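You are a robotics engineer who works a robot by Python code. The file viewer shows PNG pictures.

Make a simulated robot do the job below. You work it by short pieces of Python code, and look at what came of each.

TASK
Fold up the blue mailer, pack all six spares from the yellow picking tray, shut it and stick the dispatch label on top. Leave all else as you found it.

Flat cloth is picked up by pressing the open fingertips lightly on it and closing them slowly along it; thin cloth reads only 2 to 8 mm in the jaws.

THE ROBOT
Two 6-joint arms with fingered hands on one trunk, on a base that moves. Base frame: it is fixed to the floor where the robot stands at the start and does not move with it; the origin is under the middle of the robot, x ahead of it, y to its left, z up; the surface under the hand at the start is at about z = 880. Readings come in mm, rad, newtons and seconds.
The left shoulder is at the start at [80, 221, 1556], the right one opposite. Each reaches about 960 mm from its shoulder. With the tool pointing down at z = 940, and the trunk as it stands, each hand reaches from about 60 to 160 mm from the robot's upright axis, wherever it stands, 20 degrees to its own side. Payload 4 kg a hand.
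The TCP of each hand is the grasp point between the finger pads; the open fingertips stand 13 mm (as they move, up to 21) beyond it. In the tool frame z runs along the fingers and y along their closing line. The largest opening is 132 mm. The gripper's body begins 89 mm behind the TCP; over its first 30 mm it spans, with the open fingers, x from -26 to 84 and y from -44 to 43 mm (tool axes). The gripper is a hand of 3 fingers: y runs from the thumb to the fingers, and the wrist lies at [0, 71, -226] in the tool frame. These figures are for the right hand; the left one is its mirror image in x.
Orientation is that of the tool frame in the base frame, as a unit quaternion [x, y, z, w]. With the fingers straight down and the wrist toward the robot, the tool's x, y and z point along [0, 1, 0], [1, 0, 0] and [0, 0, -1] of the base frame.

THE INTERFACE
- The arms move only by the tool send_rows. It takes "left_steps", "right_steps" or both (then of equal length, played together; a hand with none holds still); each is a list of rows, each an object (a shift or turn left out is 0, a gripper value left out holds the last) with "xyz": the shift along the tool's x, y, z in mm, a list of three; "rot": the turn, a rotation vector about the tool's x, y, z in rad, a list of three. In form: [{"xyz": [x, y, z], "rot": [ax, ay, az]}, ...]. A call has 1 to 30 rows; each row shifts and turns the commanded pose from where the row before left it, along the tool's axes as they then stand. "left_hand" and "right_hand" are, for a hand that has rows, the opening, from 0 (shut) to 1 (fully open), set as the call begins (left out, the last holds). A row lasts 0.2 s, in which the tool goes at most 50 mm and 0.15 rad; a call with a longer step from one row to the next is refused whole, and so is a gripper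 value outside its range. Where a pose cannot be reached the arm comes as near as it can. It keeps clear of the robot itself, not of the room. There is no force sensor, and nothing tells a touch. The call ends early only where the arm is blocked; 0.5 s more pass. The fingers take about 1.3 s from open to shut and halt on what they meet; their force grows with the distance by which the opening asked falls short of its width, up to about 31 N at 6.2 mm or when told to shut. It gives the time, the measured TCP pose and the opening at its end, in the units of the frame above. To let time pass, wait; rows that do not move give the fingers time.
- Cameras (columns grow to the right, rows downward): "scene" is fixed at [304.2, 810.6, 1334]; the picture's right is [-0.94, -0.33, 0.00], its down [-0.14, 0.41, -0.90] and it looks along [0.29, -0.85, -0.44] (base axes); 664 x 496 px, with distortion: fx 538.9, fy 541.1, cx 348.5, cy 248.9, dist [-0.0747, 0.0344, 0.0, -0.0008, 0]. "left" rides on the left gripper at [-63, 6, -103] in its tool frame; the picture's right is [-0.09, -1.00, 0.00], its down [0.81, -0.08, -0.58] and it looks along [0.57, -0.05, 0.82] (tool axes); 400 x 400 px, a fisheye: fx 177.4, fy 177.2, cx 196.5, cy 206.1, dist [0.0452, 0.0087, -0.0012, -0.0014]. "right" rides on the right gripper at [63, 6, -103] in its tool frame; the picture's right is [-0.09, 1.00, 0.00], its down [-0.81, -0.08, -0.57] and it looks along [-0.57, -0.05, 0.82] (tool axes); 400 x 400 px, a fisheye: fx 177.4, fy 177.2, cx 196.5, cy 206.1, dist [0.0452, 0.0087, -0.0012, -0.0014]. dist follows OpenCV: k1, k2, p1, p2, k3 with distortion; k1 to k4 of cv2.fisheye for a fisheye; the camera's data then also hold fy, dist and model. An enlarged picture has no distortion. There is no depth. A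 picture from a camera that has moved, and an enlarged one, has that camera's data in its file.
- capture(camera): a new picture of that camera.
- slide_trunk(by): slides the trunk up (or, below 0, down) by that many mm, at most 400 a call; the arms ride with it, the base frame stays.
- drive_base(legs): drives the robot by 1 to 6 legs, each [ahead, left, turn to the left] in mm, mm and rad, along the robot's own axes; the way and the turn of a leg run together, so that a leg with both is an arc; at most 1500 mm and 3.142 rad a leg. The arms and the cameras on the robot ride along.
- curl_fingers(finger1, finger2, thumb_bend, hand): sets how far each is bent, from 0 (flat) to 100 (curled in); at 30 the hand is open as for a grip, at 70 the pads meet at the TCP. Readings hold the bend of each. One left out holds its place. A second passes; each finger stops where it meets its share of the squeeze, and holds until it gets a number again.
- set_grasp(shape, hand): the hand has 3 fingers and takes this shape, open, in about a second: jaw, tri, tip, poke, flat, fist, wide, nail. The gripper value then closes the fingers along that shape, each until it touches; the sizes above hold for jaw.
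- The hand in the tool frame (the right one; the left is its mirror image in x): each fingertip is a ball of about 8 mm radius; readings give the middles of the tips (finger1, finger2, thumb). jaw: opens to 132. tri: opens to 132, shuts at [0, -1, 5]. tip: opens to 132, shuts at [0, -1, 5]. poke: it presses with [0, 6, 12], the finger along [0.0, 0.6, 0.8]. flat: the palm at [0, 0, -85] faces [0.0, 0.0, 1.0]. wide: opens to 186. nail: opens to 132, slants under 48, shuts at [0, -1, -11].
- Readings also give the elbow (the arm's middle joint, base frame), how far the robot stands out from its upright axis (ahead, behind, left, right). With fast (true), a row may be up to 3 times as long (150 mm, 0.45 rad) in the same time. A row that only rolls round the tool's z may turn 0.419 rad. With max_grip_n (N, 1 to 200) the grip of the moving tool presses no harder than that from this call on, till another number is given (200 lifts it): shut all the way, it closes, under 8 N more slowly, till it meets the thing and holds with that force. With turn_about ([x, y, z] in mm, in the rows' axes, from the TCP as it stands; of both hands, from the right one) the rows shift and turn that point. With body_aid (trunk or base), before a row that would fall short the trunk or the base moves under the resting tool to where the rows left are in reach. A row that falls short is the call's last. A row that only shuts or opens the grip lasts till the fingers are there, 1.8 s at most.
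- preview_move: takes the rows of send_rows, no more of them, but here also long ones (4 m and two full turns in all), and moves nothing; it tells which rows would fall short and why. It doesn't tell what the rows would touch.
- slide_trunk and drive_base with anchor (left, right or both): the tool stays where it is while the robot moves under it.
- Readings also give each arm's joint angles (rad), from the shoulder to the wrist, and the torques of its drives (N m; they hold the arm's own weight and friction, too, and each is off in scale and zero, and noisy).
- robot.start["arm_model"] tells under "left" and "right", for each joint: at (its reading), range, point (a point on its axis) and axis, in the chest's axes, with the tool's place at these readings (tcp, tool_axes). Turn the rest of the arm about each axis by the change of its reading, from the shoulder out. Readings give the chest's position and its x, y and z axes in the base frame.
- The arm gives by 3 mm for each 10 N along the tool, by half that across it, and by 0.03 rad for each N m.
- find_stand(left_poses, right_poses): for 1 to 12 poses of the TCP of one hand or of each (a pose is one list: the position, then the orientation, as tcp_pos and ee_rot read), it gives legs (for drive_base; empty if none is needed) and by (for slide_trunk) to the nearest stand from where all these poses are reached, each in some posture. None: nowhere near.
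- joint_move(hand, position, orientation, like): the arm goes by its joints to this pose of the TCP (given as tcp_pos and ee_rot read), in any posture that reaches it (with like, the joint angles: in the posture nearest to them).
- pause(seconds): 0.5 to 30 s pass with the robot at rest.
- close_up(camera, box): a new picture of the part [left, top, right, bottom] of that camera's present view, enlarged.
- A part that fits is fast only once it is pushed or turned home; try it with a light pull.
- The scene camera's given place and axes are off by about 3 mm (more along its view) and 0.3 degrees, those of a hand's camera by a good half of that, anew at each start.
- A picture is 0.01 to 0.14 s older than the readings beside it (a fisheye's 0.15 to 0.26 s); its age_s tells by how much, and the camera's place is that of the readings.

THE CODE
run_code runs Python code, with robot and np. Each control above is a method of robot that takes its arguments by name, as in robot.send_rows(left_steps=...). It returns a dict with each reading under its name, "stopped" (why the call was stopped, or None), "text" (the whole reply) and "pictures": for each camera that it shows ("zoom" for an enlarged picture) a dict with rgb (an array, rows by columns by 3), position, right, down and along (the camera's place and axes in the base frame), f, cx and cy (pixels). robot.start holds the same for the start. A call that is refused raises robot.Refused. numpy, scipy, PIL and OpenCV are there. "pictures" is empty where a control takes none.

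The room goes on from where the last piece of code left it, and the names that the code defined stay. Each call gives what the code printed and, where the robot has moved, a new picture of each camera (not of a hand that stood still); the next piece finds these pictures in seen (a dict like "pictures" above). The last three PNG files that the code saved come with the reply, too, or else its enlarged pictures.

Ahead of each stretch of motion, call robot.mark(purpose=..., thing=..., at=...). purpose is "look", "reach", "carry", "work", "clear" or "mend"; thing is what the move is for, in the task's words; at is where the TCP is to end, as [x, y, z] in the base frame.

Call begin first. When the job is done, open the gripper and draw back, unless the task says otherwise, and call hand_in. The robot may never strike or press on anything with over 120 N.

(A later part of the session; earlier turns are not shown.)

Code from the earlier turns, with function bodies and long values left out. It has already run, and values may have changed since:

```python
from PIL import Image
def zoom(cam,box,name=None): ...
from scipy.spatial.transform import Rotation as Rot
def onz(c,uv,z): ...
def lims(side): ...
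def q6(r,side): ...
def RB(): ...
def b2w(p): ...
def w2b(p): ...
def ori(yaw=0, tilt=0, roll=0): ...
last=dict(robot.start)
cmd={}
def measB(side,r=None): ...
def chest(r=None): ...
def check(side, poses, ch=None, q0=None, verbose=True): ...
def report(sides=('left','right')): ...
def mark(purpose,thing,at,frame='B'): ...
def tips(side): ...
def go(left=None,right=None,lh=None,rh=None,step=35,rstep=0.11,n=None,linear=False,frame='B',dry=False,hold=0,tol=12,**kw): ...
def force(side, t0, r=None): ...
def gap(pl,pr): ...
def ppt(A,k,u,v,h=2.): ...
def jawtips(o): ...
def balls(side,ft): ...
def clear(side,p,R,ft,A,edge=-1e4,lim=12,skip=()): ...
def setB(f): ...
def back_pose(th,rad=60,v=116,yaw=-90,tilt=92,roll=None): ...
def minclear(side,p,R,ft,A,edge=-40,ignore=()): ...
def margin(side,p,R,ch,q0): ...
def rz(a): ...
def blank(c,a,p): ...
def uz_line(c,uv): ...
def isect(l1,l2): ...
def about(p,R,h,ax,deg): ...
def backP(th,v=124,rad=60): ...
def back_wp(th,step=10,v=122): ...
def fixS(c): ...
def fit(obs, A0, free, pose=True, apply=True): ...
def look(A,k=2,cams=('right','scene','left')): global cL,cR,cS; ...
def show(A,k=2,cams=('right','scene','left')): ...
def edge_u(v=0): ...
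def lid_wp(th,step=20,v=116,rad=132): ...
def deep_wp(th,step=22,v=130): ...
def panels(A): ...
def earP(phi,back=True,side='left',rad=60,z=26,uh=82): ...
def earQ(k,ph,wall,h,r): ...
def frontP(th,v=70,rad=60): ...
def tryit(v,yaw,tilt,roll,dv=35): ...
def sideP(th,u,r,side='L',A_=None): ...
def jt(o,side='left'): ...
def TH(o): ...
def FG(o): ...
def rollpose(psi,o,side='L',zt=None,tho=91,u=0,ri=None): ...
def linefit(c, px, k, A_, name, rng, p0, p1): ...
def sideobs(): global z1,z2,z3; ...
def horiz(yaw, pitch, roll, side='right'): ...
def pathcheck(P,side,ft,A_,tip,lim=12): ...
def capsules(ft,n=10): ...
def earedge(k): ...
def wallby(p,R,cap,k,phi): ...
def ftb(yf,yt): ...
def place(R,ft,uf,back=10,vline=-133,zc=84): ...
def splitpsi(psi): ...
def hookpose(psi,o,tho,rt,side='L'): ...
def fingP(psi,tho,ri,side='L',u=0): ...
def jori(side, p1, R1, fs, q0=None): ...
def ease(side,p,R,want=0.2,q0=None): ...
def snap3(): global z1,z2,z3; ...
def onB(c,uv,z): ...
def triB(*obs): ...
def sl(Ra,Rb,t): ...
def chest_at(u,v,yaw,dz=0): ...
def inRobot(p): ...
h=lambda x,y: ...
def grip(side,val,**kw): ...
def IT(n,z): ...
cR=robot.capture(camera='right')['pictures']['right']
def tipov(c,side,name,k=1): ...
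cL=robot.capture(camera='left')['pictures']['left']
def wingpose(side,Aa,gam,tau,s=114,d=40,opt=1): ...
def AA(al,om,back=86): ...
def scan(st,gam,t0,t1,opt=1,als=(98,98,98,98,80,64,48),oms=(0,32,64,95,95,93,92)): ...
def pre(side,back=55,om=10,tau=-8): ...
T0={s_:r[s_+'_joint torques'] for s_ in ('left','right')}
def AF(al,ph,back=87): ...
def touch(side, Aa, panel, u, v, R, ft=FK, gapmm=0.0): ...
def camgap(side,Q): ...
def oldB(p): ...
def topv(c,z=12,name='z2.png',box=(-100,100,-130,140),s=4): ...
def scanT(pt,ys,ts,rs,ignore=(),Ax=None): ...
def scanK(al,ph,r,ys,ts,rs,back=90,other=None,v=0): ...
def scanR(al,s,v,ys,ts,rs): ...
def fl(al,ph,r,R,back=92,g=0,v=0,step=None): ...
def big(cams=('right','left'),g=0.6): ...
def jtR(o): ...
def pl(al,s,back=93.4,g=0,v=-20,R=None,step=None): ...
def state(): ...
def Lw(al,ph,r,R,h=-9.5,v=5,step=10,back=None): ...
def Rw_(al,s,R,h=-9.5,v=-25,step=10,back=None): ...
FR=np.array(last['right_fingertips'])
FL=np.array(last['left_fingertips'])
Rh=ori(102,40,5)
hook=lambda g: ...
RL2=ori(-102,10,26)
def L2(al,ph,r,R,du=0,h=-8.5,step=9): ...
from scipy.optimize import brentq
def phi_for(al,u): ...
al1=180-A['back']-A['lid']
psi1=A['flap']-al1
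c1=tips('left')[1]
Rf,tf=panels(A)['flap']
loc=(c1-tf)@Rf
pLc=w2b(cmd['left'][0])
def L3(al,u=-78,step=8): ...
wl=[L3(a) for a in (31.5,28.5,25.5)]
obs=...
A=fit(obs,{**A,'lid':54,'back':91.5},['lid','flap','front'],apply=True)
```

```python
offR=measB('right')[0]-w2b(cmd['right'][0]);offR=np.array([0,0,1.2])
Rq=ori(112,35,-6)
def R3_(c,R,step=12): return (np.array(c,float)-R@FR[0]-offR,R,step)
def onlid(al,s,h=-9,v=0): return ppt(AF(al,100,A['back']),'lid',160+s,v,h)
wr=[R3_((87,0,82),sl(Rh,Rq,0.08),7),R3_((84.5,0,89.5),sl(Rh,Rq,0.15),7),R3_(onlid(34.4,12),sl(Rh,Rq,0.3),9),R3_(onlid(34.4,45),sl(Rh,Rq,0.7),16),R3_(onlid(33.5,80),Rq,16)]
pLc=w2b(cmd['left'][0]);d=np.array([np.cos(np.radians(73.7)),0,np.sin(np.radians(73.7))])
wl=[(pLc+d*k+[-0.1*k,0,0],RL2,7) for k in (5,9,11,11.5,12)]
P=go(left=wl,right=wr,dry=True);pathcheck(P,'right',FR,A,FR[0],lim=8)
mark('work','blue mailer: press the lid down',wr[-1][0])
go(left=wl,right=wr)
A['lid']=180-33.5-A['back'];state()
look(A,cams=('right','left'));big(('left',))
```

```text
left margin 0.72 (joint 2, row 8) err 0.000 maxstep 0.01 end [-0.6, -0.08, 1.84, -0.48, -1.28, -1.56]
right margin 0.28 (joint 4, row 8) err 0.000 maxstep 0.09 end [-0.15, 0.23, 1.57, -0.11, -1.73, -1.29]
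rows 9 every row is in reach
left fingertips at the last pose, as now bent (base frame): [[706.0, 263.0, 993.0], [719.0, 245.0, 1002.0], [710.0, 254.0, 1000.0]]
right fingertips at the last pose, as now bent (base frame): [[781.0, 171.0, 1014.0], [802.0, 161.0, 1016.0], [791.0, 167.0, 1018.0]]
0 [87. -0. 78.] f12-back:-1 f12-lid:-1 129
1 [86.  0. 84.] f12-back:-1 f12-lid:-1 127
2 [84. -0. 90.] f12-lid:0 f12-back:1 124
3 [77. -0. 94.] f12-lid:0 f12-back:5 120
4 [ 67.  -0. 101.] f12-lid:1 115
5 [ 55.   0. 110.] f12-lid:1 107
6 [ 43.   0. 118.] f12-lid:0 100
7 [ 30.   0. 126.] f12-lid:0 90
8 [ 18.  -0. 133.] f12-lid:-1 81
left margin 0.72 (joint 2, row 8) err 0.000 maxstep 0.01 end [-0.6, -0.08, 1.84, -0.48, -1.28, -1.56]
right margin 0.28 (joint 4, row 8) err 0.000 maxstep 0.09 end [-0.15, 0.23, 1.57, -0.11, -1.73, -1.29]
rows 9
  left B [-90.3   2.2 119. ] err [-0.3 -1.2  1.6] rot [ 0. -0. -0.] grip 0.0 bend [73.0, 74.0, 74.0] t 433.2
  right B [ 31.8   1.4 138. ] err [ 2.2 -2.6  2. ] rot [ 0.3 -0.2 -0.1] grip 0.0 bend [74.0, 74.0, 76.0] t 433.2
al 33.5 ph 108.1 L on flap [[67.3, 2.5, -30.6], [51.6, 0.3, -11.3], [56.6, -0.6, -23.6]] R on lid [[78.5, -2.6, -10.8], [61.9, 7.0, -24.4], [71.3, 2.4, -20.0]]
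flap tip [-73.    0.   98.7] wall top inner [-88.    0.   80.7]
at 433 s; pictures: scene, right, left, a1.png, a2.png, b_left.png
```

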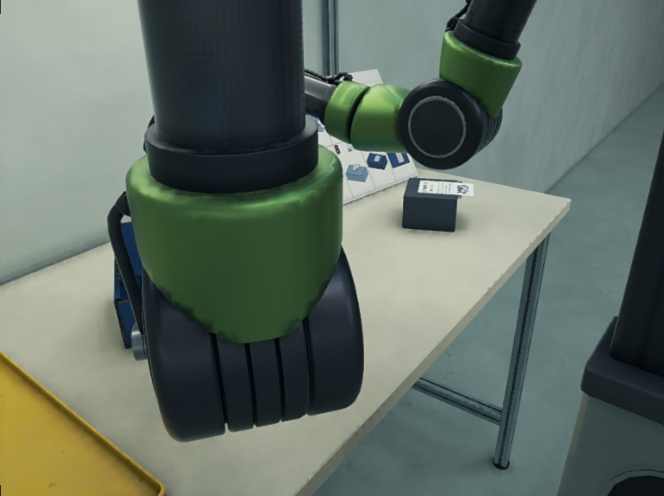

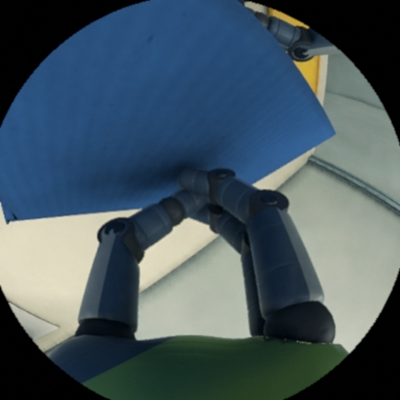

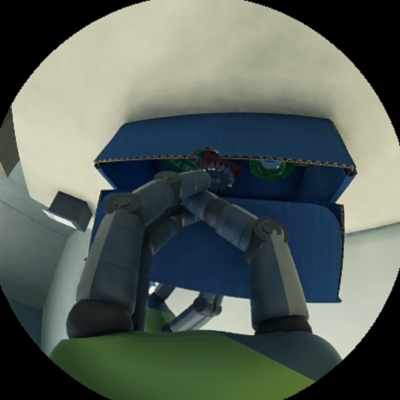

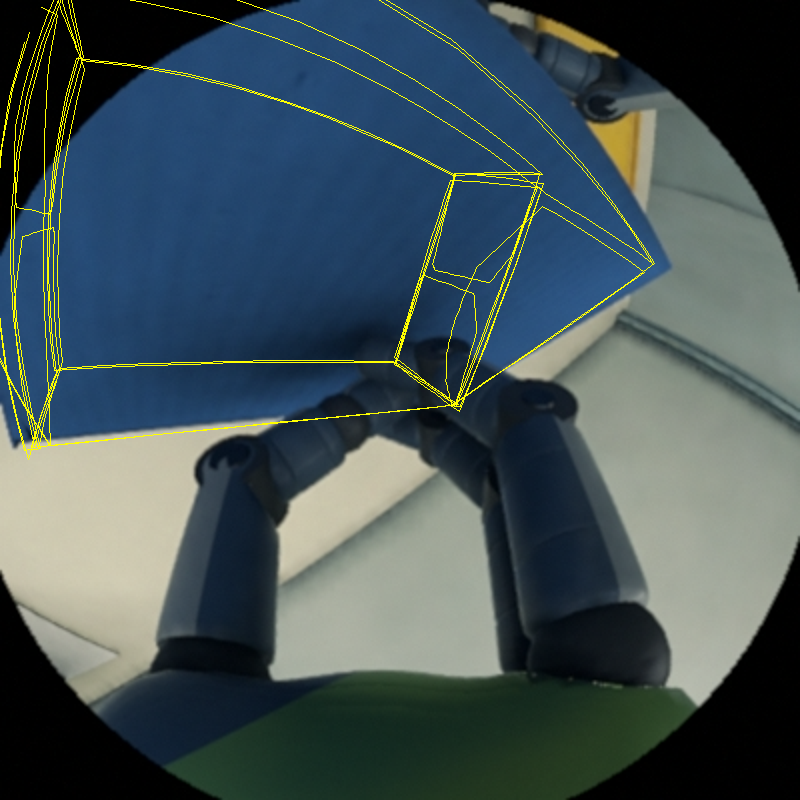

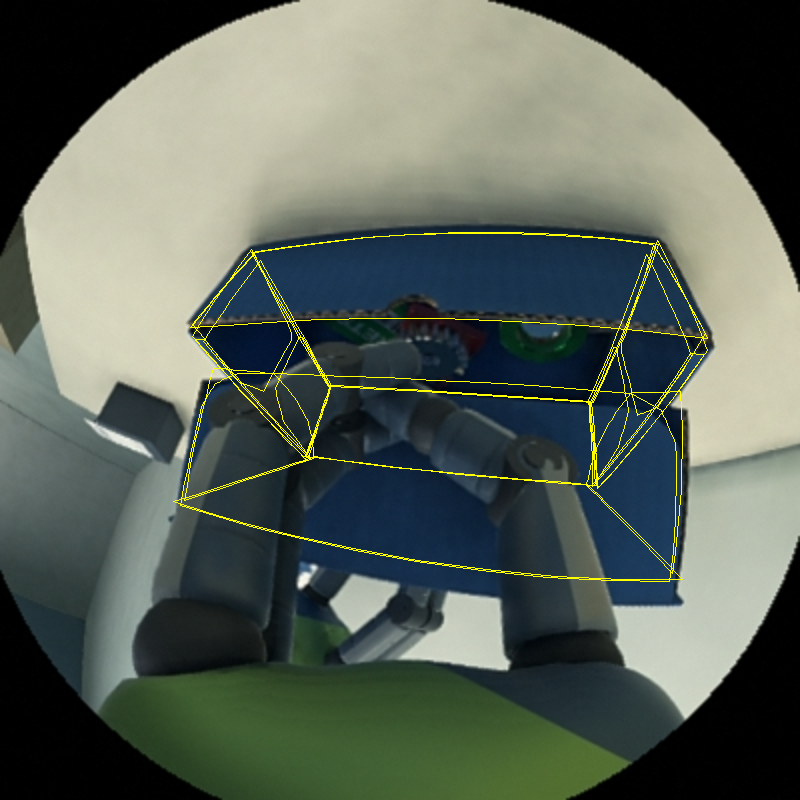

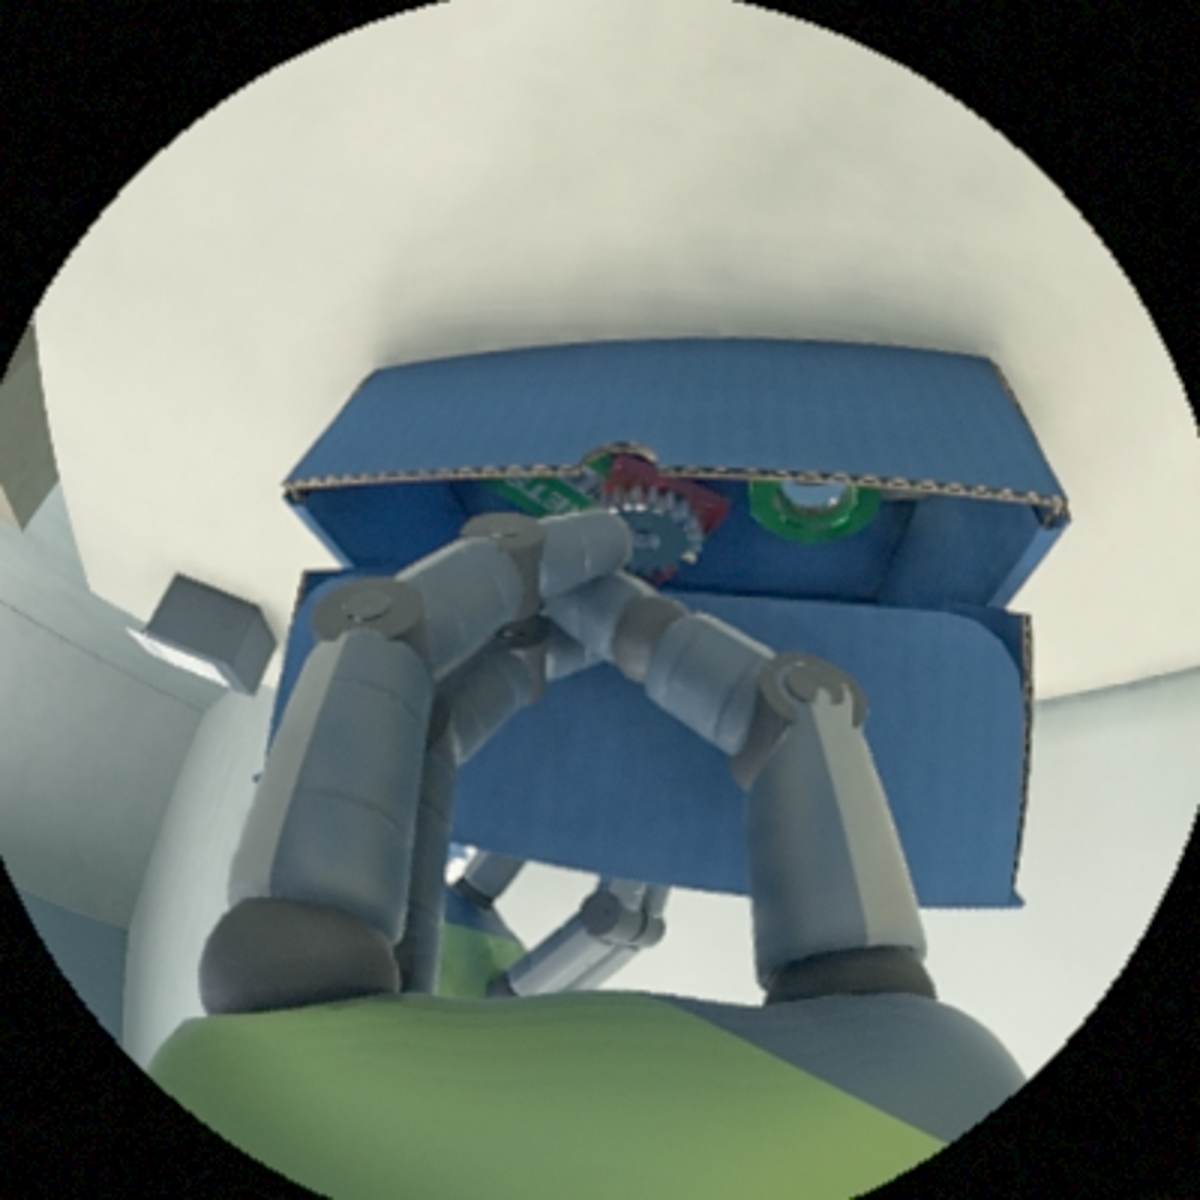

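```python
obs=[(cL,3,(1023,905),'lid',317,117,0),(cL,3,(253,780),'lid',317,-117,0),
(cL,3,(375,372),'base',-82,-126,0),(cL,3,(990,358),'base',-82,126,0),(cL,3,(283,487),'front',-160,-123,1.5),(cL,3,(1067,502),'front',-160,123,1.5),
(cL,3,(955,611),'flap',389,90,0),(cL,3,(1020,672),'flap',370,110,0),(cL,3,(1028,617),'wL',287,186,1.5),(cL,3,(305,573),'wR',287,-186,1.5),(cR,2,(671,265),'lid',317,117,0),(cR,2,(15,447),'oR',83,-208,0)]
A=fit(obs,{**A,'lid':52,'back':91.5},['lid','flap','front'],apply=True);state()
al1=180-A['back']-A['lid']
cR1=tips('right')[0];Rl,tl=panels(A)['lid'];locR=(cR1-tl)@Rl;pRc=w2b(cmd['right'][0])
c1=tips('left')[1];pLc=w2b(cmd['left'][0])
def R4(al,ds=0,step=7): return (pRc+ppt(AF(al,100,A['back']),'lid',locR[0]+ds,locR[1],-9)-cR1,Rq,step)
def L4(al,r,u=-76,step=9):
    ph=phi_for(al,u);Ax=AF(al,ph,A['back']);c=ppt(Ax,'flap',317+r,0,-10.5)
    print(al,round(ph,1),ppt(Ax,'flap',389,0,0).round(),c.round(),clear('left',measB('left')[0]+c-c1,RL2,FL,Ax,lim=10,skip=('flap',)))
    return (pLc+c-c1,RL2,step)
wr=[R4(31),R4(26),R4(21),R4(17)]
wl=[L4(31,50,-72),L4(26,46,-75),L4(21,40,-77),L4(17,30,-80)]
print([w[0].round().tolist() for w in wr])
go(left=wl,right=wr)
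A.update(lid=180-17-A['back'],flap=phi_for(17,-80));state()
look(A,cams=('right','left'));big(('left',))
```

```text
pose [-3.3 -0.5  0. ] {'back': 91.5, 'lid': 51.8, 'beL': 90, 'wL': 87.4, 'front': 85.7, 'feL': 90, 'oL': 90, 'sL': 90, 'iL': 90, 'feR': 90, 'beR': 90, 'oR': 90, 'sR': 90, 'iR': 90, 'wR': 89.6, 'pivot': -83, 'base': 0, 'flap': 108.2, 'roll': 0} res [0.4 0.7 1.8 2.5 0.2 1.  0.9 4.2 3.3 3.  5.9 3.8]
al 36.7 ph 108.2 L on flap [[76.3, 3.0, -26.3], [59.6, 0.8, -7.9], [65.3, -0.2, -19.9]] R on lid [[76.5, -2.2, -8.4], [60.6, 7.4, -22.9], [69.8, 2.9, -18.0]]
flap tip [-71.7   0.  107.2] wall top inner [-85.9   0.   80.9]
31 109.5 [-72.   0.  92.] [-78.   0. 115.] 
26 107.3 [-75.   0.  79.] [-81.   0. 106.] 
21 105.1 [-77.   0.  66.] [-84.   0.  99.] f22-front:10
17 101.6 [-80.   0.  55.] [-86.   0.  98.] f22-front:9
[[28.0, 5.0, 131.0], [24.0, 5.0, 125.0], [20.0, 5.0, 120.0], [18.0, 5.0, 115.0]]
left margin 0.73 (joint 2, row 0) err 0.000 maxstep 0.02 end [-0.6, -0.11, 1.81, -0.49, -1.22, -1.53]
right margin 0.29 (joint 4, row 0) err 0.000 maxstep 0.01 end [-0.17, 0.19, 1.56, -0.12, -1.68, -1.27]
rows 4
  left B [-99.7   1.2  95.9] err [-1.7 -2.   1.7] rot [ 0.1 -0.2 -0. ] grip 0.0 bend [73.0, 74.0, 74.0] t 434.5
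  right B [ 18.5   2.4 119.6] err [ 0.5 -2.2  4.7] rot [ 0.4 -0.2  0.1] grip 0.0 bend [74.0, 74.0, 76.0] t 434.5
al 17.0 ph 101.57976201196986 L on flap [[42.1, 1.5, -33.5], [29.9, -0.7, -11.9], [32.9, -1.7, -24.8]] R on lid [[78.9, -1.7, -11.1], [59.2, 7.9, -19.4], [69.9, 3.2, -18.1]]
flap tip [-80.    0.   55.4] wall top inner [-85.9   0.   80.9]
at 435 s; pictures: scene, right, left, a1.png, a2.png, b_left.png
```

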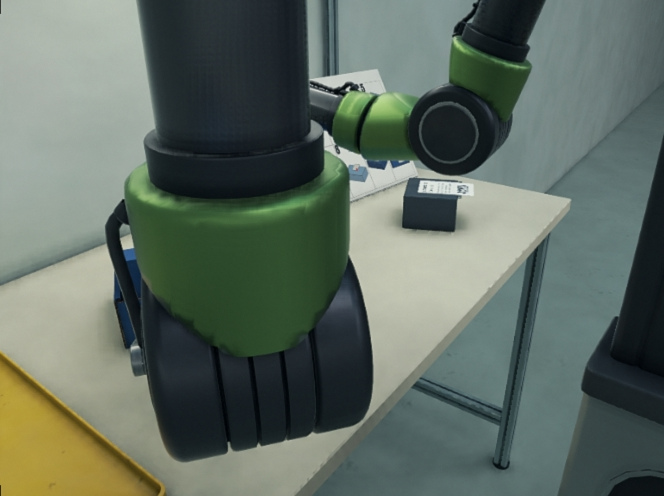

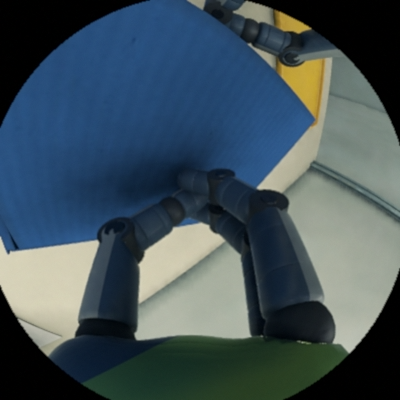

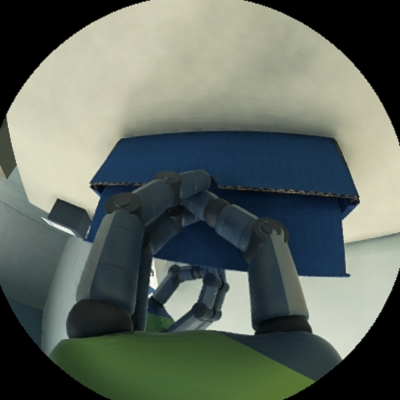

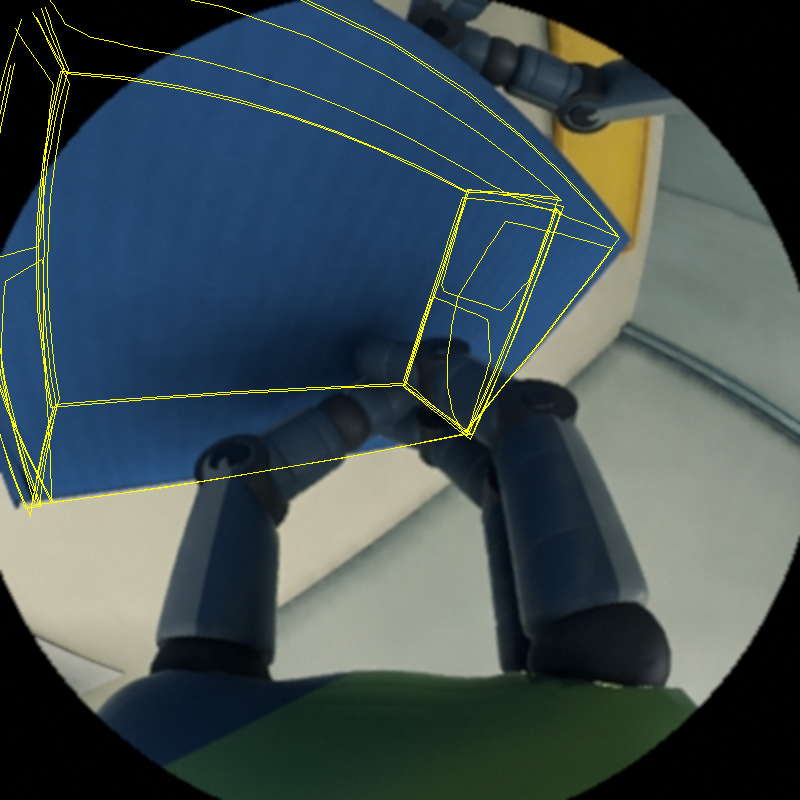

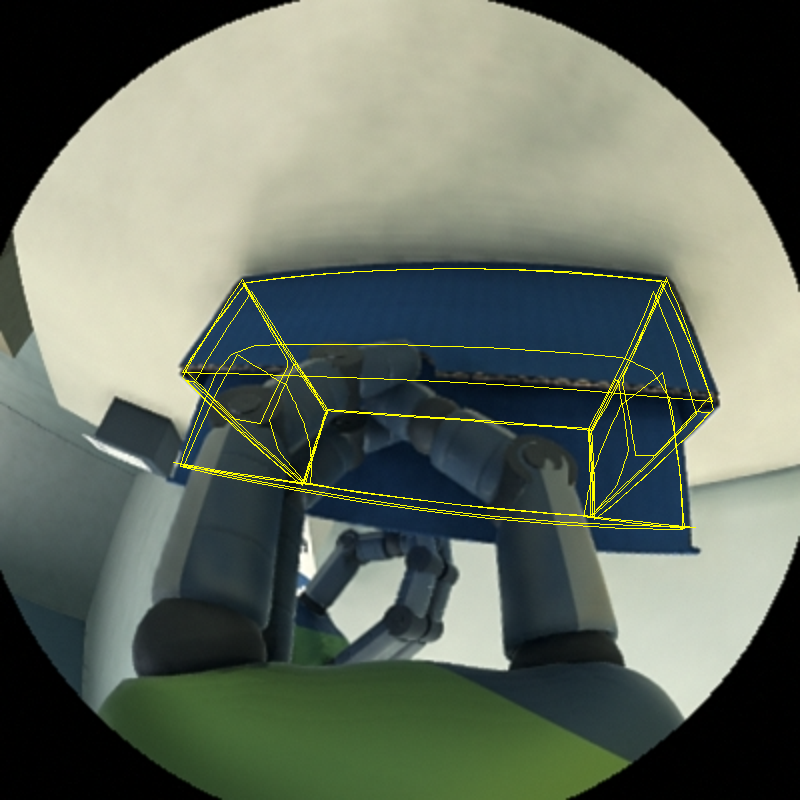

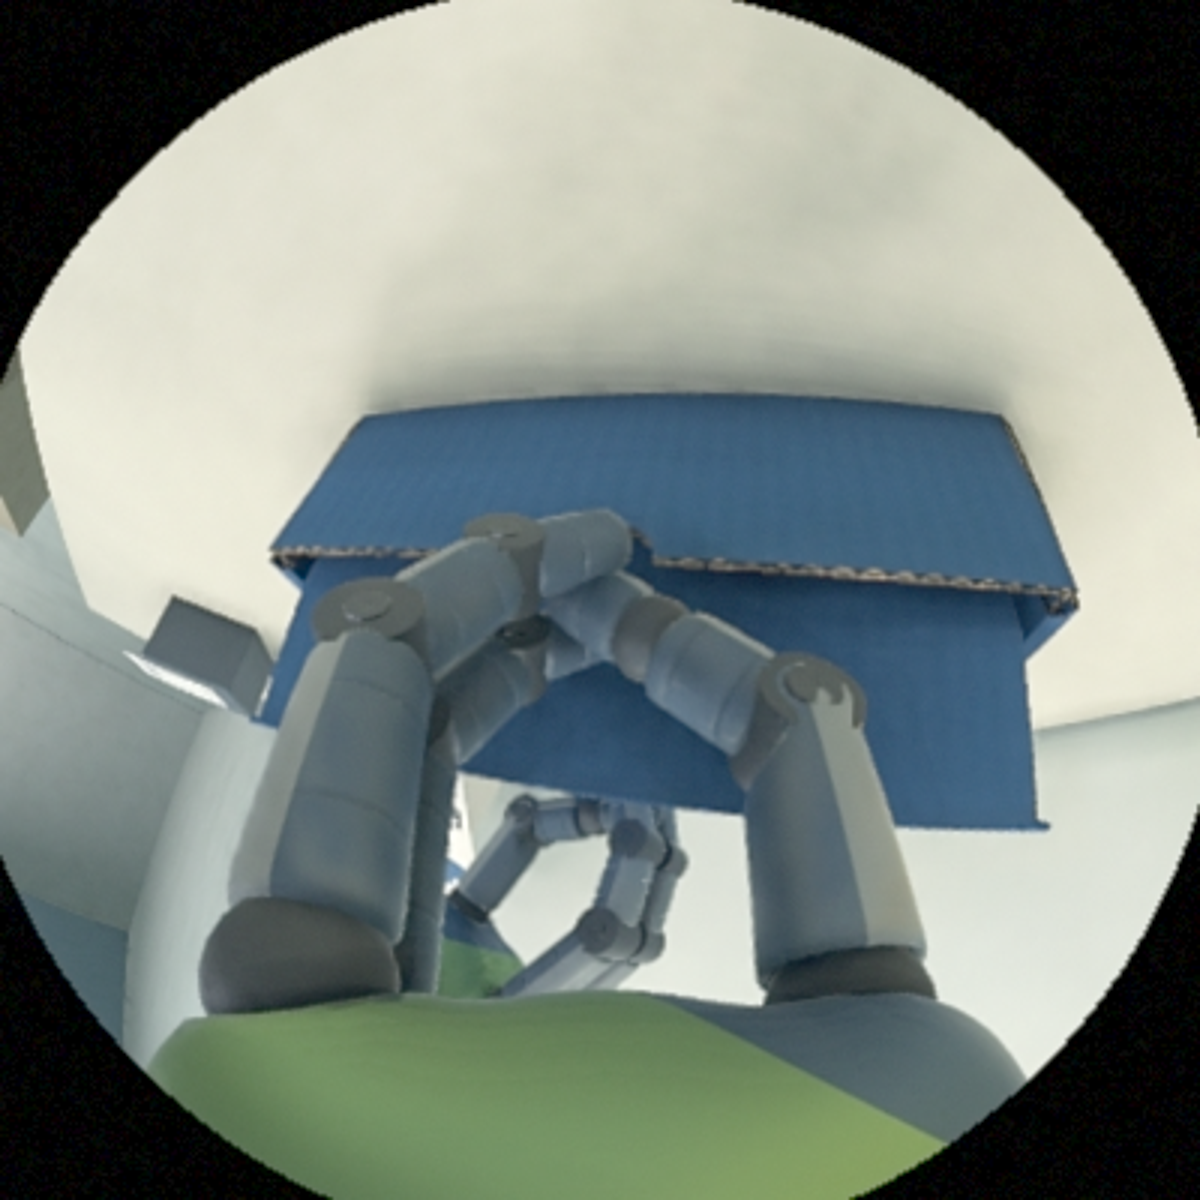

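```python
T1=last['right_joint torques']
offR=np.array([0.5,-2,4.0])
wr=[R3_(onlid(15,84),Rq,8),R3_(onlid(8,95),Rq,8),R3_(onlid(2,104),Rq,8),R3_(onlid(-0.5,106),Rq,4)]
pLc=w2b(cmd['left'][0])
wl=[(pLc+[-12,0,3],RL2),(pLc+[-35,8,12],RL2),(pLc+[-55,18,22],RL2),(pLc+[-62,22,26],RL2)]
for w,al in zip(wr,(15,8,2,-0.5)): print(w[0].round(),clear('right',w[0]+offR,Rq,FR,AF(al,90,91.5),lim=8))
P=go(left=wl,right=wr,dry=True);print(camgap('left',check('left',P['left'])))
mark('work','blue mailer: press the lid shut',wr[-1][0])
go(left=wl,right=wr)
A.update(lid=180-A['back'],flap=90);state();print(force('right',T1).round(1),tips('right').round(1))
look(A,cams=('right','left'));big(('left',))
```

```text
[ 11.   6. 112.] f12-lid:1 th2-lid:8
[ -3.   6. 104.] f12-lid:2 f22-lid:6 th2-lid:7
[-14.   6.  95.] f12-lid:2 f22-lid:4 th2-lid:6
[-16.   6.  90.] f12-lid:2 f22-lid:3 th2-lid:5
left margin 0.53 (joint 2, row 6) err 0.000 maxstep 0.04 end [-0.54, -0.27, 2.03, -0.45, -1.25, -1.62]
right margin 0.33 (joint 4, row 0) err 0.000 maxstep 0.01 end [-0.23, 0.12, 1.57, -0.12, -1.63, -1.21]
rows 7 every row is in reach
left fingertips at the last pose, as now bent (base frame): [[674.0, 332.0, 995.0], [687.0, 314.0, 1005.0], [677.0, 323.0, 1003.0]]
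right fingertips at the last pose, as now bent (base frame): [[750.0, 209.0, 968.0], [771.0, 199.0, 969.0], [760.0, 204.0, 972.0]]
left margin 0.53 (joint 2, row 6) err 0.000 maxstep 0.04 end [-0.54, -0.27, 2.03, -0.45, -1.25, -1.62]
[223. 217. 211. 205. 198. 194. 191.]
left margin 0.53 (joint 2, row 6) err 0.000 maxstep 0.04 end [-0.54, -0.27, 2.03, -0.45, -1.25, -1.62]
right margin 0.33 (joint 4, row 0) err 0.000 maxstep 0.01 end [-0.23, 0.12, 1.57, -0.12, -1.63, -1.21]
rows 7
  left B [-160.2   22.2  122.4] err [-0.3 -3.   2.2] rot [ 0.1 -0.2 -0. ] grip 0.0 bend [73.0, 74.0, 74.0] t 436.5
  right B [-15.9   3.8  95.2] err [ 0.5 -2.3  5.2] rot [0.4 0.  0.1] grip 0.0 bend [73.0, 73.0, 73.0] t 436.5
al 0.0 ph 90 L on flap [[-33.8, 22.5, -91.1], [-43.9, 20.2, -68.4], [-42.2, 19.3, -81.5]] R on lid [[107.0, 1.3, -9.5], [84.5, 11.4, -11.1], [94.2, 2.4, -10.6]]
flap tip [-80.1   0.    9. ] wall top inner [-85.9   0.   80.9]
[-1.4 -2.8  7.9] [[-28.    1.3  92.5]
 [ -5.5  11.4  94.1]
 [-15.3   2.4  93.6]]
at 437 s; pictures: scene, right, left, a1.png, a2.png, b_left.png
```

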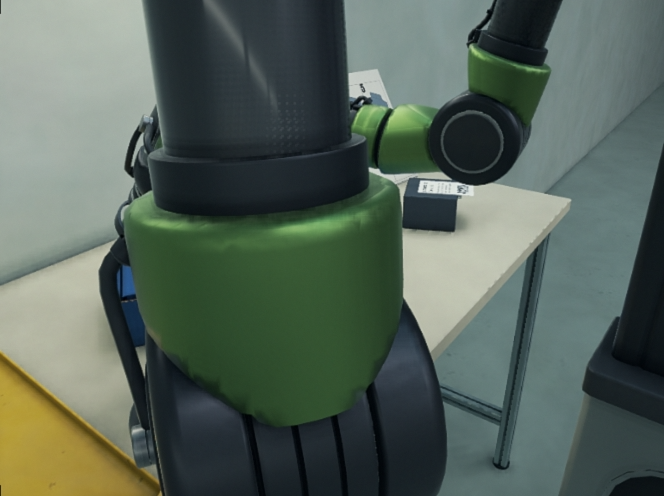

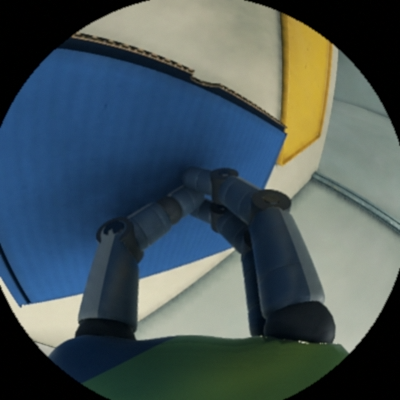

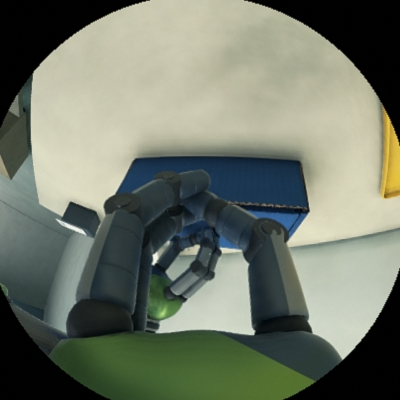

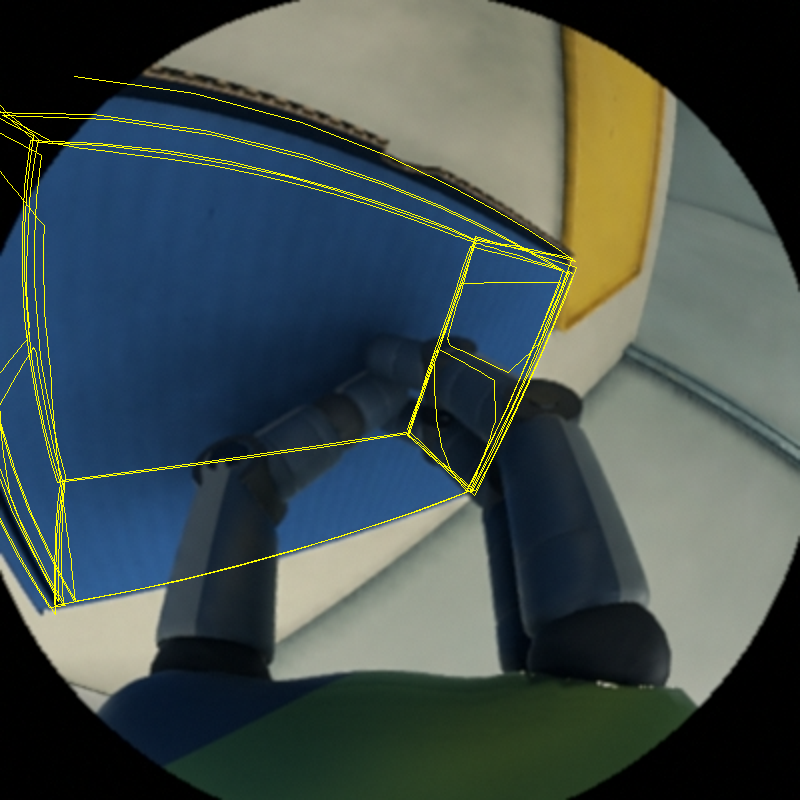

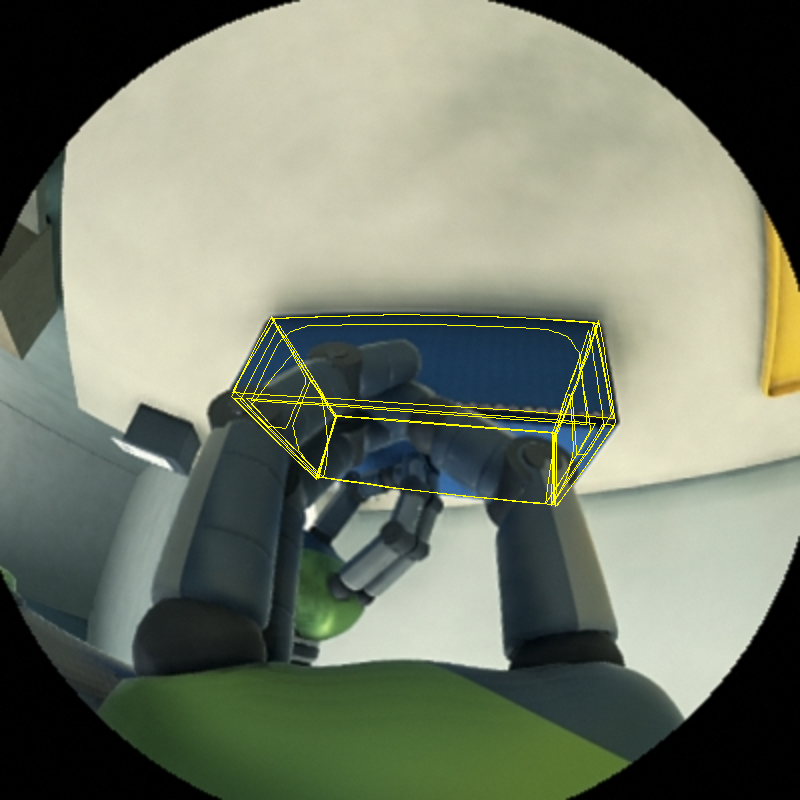

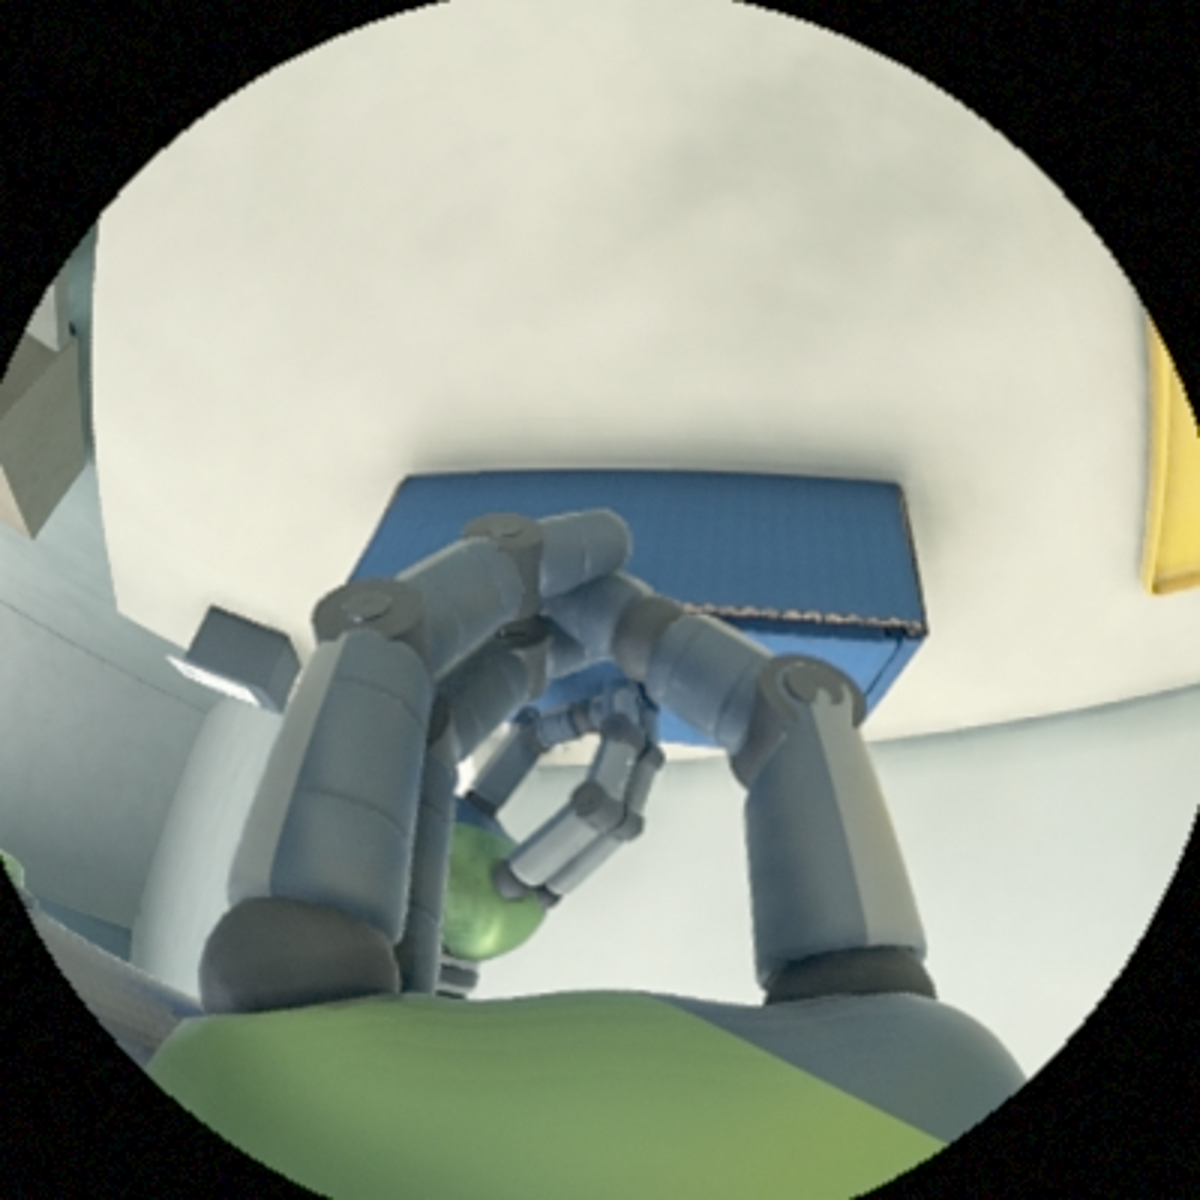

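```python
z0=zoom('left',[250,180,320,250],'z1.png');Image.open('z1.png').resize((800,800),Image.BICUBIC).save('z1.png')
zs=zoom('scene',[385,160,495,242],'z2.png');Image.open('z2.png').resize((1100,820),Image.BICUBIC).save('z2.png')
print(zs['rgb'].shape)
zl=zoom('left',[45,190,115,260],'z3.png');Image.open('z3.png').resize((800,800),Image.BICUBIC).save('z3.png')
```

```text
(498, 664, 3)
at 437 s; pictures: z1.png, z2.png, z3.png
```

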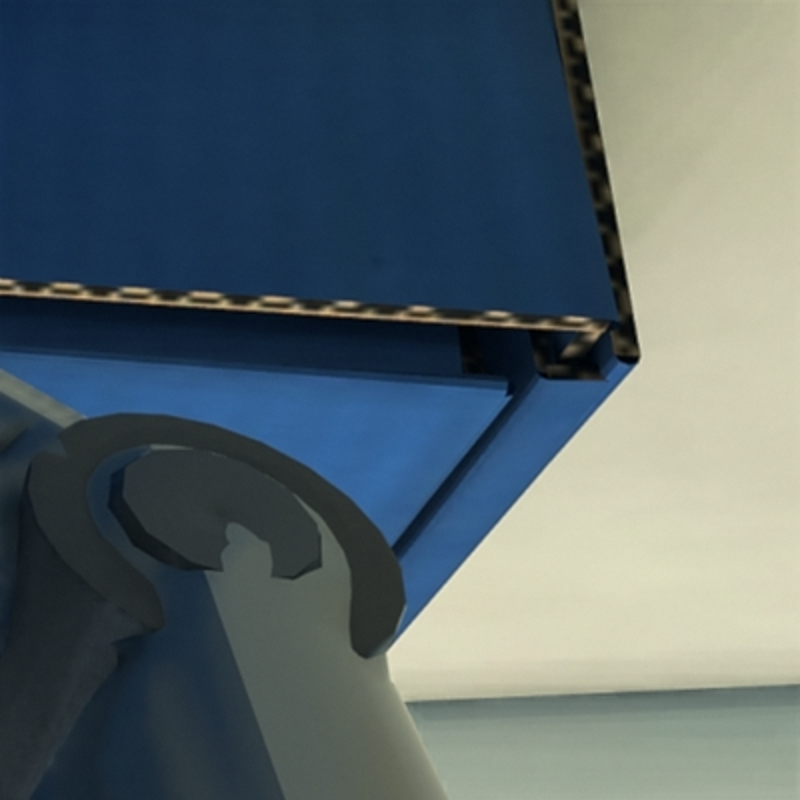

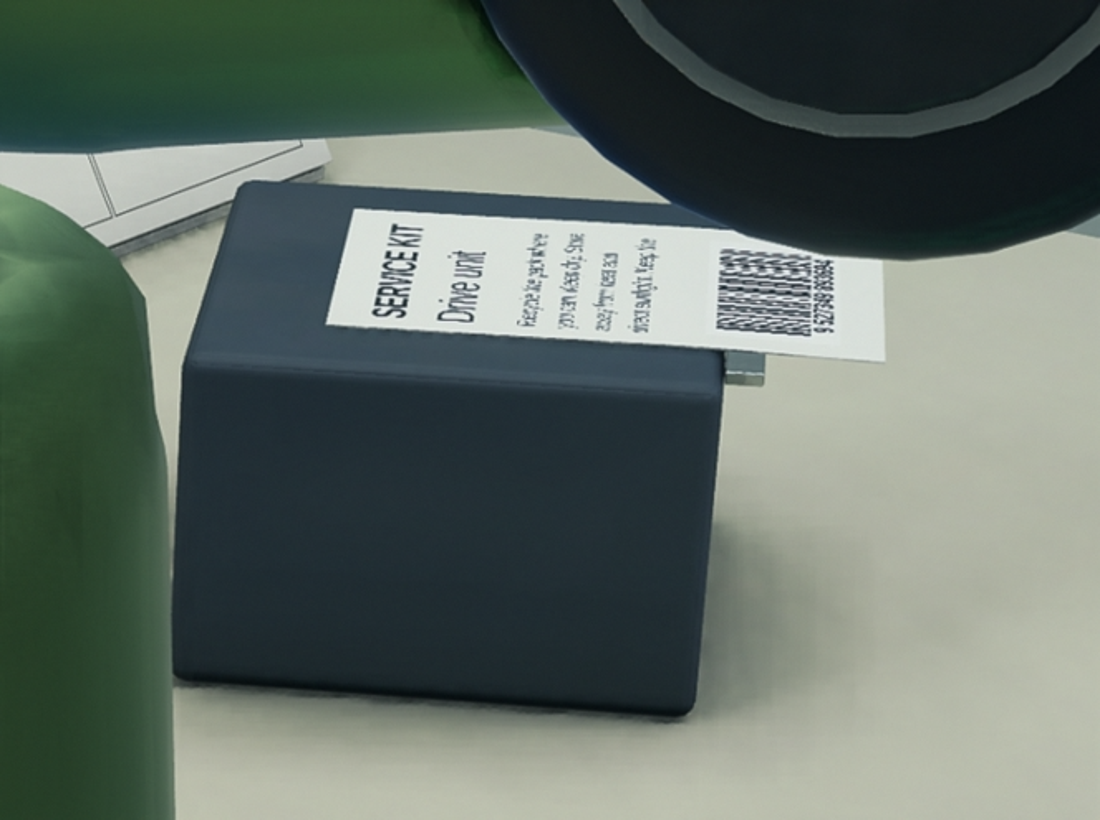

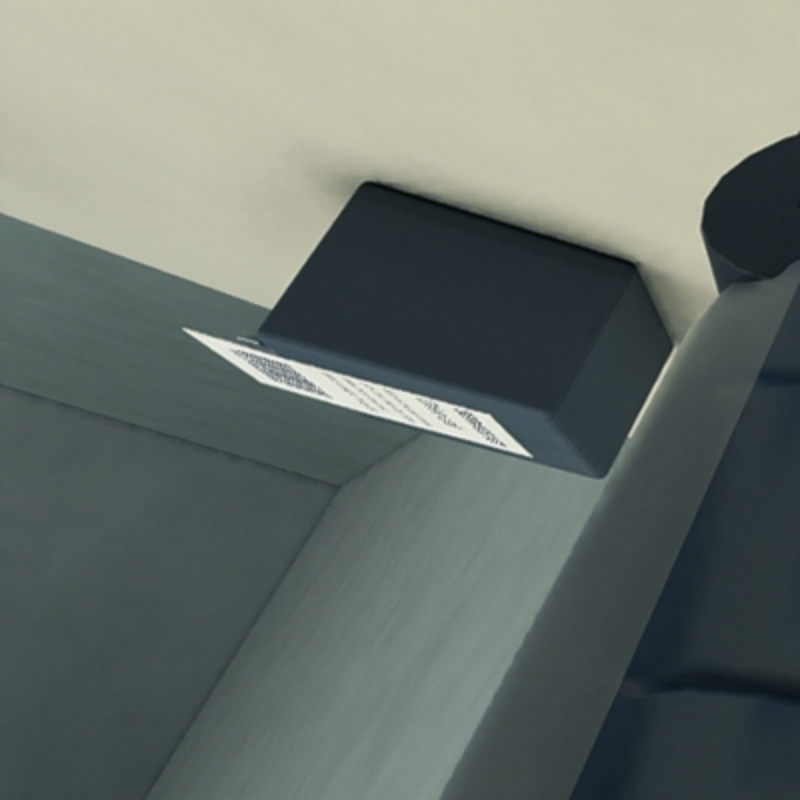

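```python
sz=lambda x,y:((x+.5)/1100*664-.5,(y+.5)/820*498-.5)
for nm,a,b in [('over near',(886,361),(183,328)),('back near',(326,324),(490,413)),('back far',(354,209),(533,457)),('disp front bottom near',(693,712),(365,182)),('disp back bottom near',(174,680),(637,264)),('plate',(765,373),(238,339))]:
    p,e=triB((zs,sz(*a)),(zl,h(*b)));print(nm,b2w(p).round(1),e)
print(onz(fixS(zs),np.array([sz(886,361),sz(326,324),sz(354,209),sz(765,373),sz(722,385)]),955).round(1))
print(b2w((0,0,0)),np.degrees(np.arctan2(RB()[1,0],RB()[0,0])),last['robot x, y, heading'])
```

```text
over near [ 406.  -250.   955.2] [1.4, 1.4]
back near [ 519.4 -233.4  955.2] [1.2, 1.2]
back far [ 530.2 -309.4  955.6] [1.6, 1.6]
disp front bottom near [ 435.5 -227.6  881. ] [1.4, 1.4]
disp back bottom near [ 543.3 -212.   879.6] [1.7, 1.7]
plate [ 428.6 -234.7  955.4] [1.7, 1.7]
[[ 405.2 -246.6  955. ]
 [ 518.5 -231.   955. ]
 [ 529.  -307.   955. ]
 [ 427.6 -231.3  955. ]
 [ 434.8 -221.4  955. ]]
[767.5 188.  880. ] -49.0104604551656 [280.7, 427.5, -0.329]
at 437 s; pictures: none, as the robot has not moved
```

```python
LE=np.array([410.9,-286.3,955.3]);LA=np.radians(8.1);LU=np.array([np.cos(LA),np.sin(LA),0]);LV=np.array([-np.sin(LA),np.cos(LA),0])
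def Rhor(hd,pitch=0,roll=0):
    # world: tool z along heading hd, pitched down by pitch; tool y up
    z=np.array([1.,0,0]);y=np.array([0,0,1.]);R=np.c_[np.cross(y,z),y,z]
    return (Rot.from_euler('z',hd,degrees=True)*Rot.from_euler('y',pitch,degrees=True)*Rot.from_euler('x',roll,degrees=True)).as_matrix()@R
qR=q6(last,'right');cp,C=chest();print(lims('right'))
def best(side,pw,Rw,ch,seeds):
    o=[margin(side,w2b(pw),RB().T@Rw,ch,q) for q in seeds];return max(o,key=lambda x:x[0])
for dz in (0,-80,-160):
  for hd in (8,-5,-20,-35):
    R=Rhor(hd);p=LE+12*LU-R@[0,0,4.3]
    m,q=margin('right',w2b(p),RB().T@R,(cp+[0,0,dz],C),np.array([-0.3,-0.5,1.2,-0.8,-1.0,-0.5]))
    print(dz,hd,round(m,2),q.round(2).tolist())
```

```text
[[-1.9  1.9]
 [-1.2  2.2]
 [ 0.   2.6]
 [-2.9  2.9]
 [-2.   2. ]
 [-3.   3. ]]
0 8 -1 [1.41, 0.7, 0.24, 0.85, -1.29, -2.29]
0 -5 0.25 [1.43, 0.43, 0.6, 0.91, -1.31, -2.05]
0 -20 0.44 [1.43, 0.19, 0.98, 0.95, -1.19, -1.79]
0 -35 0.49 [1.38, 0.02, 1.19, 0.96, -0.98, -1.57]
-80 8 0.39 [1.41, 0.46, 0.83, 0.82, -1.61, -1.98]
-80 -5 0.43 [1.43, 0.27, 1.11, 0.86, -1.53, -1.78]
-80 -20 0.44 [1.43, 0.09, 1.35, 0.88, -1.36, -1.56]
-80 -35 0.49 [1.38, -0.06, 1.53, 0.84, -1.14, -1.34]
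-160 8 0.2 [1.41, 0.39, 1.19, 0.85, -1.8, -1.77]
-160 -5 0.32 [1.43, 0.23, 1.41, 0.87, -1.69, -1.58]
-160 -20 0.44 [1.43, 0.07, 1.62, 0.86, -1.52, -1.38]
-160 -35 0.49 [1.38, -0.08, 1.78, 0.78, -1.3, -1.15]
at 437 s; pictures: none, as the robot has not moved
```

```python
qs=np.array([1.43,0.3,0.8,0.92,-1.29,-1.97])
for hd in (-8,-12,-16,-20):
    R=Rhor(hd);o=[]
    for d in [(0,0,0),(-45,0,0),(-45,0,15),(-60,0,30),(0,0,40)]:
        p=LE+12*LU-R@[0,0,4.3]+d[0]*R[:,2]+[0,0,d[2]]
        o.append(round(margin('right',w2b(p),RB().T@R,chest(),qs)[0],2))
    print(hd,o)
cS0=fixS(robot.capture(camera='scene')['pictures']['scene'])
print('board foot',onz(cS0,np.array([[417,176],[340,206.]]),880).round())
print('table edge',onz(cS0,np.array([[570,201],[480,293.],[400,375]]),880).round())
HD=-14
Rk=Rhor(HD);pk=LE+12*LU-Rk@[0,0,4.3]
p0,R0w=cmd['right']
wp=[(p0+[0,0,22],R0w,15),(np.array([690,130,1040.]),sl(R0w,Rk,0.18)),(np.array([480,-90,1040.]),sl(R0w,Rk,0.65)),(pk-60*Rk[:,2]+[0,25,22],sl(R0w,Rk,0.97)),(pk-45*Rk[:,2]+[0,0,2],Rk,20)]
P=go(right=wp,frame='W',dry=True,step=45)
Q=check('right',P['right'])
for (p,R),q in list(zip(P['right'],Q))[::2]:
    N,Cc,r=balls('right',jtR(0.3));Cc=p+Cc@R.T
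    print(p.round(),'low',round((Cc[:,2]-r).min()),q.round(2),gap(cmd['left'],(p,R))[0],round(minclear('right',w2b(p),RB().T@R,jtR(0.3),A,edge=-1e4)))
```

```text
-8 [np.float64(0.35), np.float64(0.32), np.float64(0.33), np.float64(0.3), np.float64(0.43)]
-12 [np.float64(0.43), np.float64(0.33), np.float64(0.33), np.float64(0.3), np.float64(0.43)]
-16 [np.float64(0.43), np.float64(0.33), np.float64(0.33), np.float64(0.29), np.float64(0.43)]
-20 [np.float64(0.44), np.float64(0.33), np.float64(0.33), np.float64(0.29), np.float64(0.44)]
board foot [[ 589. -561.  880.]
 [ 710. -284.  880.]]
table edge [[ 199. -500.  880.]
 [ 355.   11.  880.]
 [ 429.  259.  880.]]
right margin 0.28 (joint 0, row 17) err 0.000 maxstep 0.18 end [1.54, 0.27, 0.87, 0.9, -1.34, -1.94]
rows 20 every row is in reach
right fingertips at the last pose, as now bent (base frame): [[380.0, -263.0, 958.0], [375.0, -287.0, 958.0], [375.0, -274.0, 955.0]]
right margin 0.28 (joint 0, row 17) err 0.000 maxstep 0.18 end [1.54, 0.27, 0.87, 0.9, -1.34, -1.94]
[761. 204. 982.] low 955 [-0.2  0.1  1.6 -0.1 -1.7 -1.2] 99 -8
[ 740.  183. 1017.] low 988 [-0.1  0.   1.8 -0.1 -1.7 -1.2] 110 26
[ 682.  121. 1040.] low 1009 [ 0.1 -0.1  2.   0.  -1.7 -1.2] 152 46
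[ 629.   67. 1040.] low 1007 [ 0.4 -0.3  2.1  0.2 -1.6 -1.4] 207 81
[ 573.   11. 1040.] low 1006 [ 0.7 -0.3  2.1  0.3 -1.5 -1.6] 267 125
[ 519.  -46. 1040.] low 1000 [ 1.  -0.3  2.   0.5 -1.6 -1.7] 250 119
[ 467. -104. 1039.] low 991 [ 1.3 -0.2  1.8  0.6 -1.6 -1.8] 249 111
[ 409. -169. 1018.] low 964 [ 1.5 -0.   1.6  0.7 -1.6 -1.9] 283 83
[ 365. -227.  987.] low 927 [ 1.6  0.1  1.2  0.8 -1.5 -1.9] 336 47
[ 364. -262.  966.] low 904 [ 1.6  0.2  1.   0.9 -1.4 -1.9] 369 23
at 437 s; pictures: scene
```

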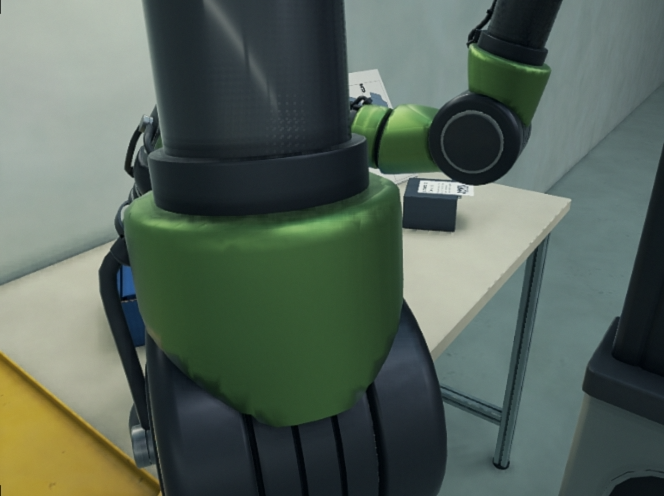

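```python
HD=-8
Rk=Rhor(HD);pk=LE+12*LU-Rk@[0,0,4.3]
p0,R0w=cmd['right']
mark('clear','blue mailer: lid',p0+[-12,-14,42],frame='W')
go(right=[(p0+[0,0,12],R0w,8),(p0+[-12,-14,42],sl(R0w,Rk,0.05),20)],frame='W')
z1=zoom('left',[250,180,320,250],'z1.png');Image.open('z1.png').resize((800,800),Image.BICUBIC).save('z1.png')
look(A,cams=('right',))
```

```text
right margin 0.30 (joint 4, row 3) err 0.000 maxstep 0.08 end [-0.18, 0.07, 1.74, -0.09, -1.71, -1.2]
rows 4
  right B [-14.3 -15.2 134.2] err [-0.6 -3.1  2.2] rot [0.2 0.  0.2] grip 0.0 bend [73.0, 73.0, 73.0] t 438.0
at 439 s; pictures: scene, right, z1.png, a1.png
```

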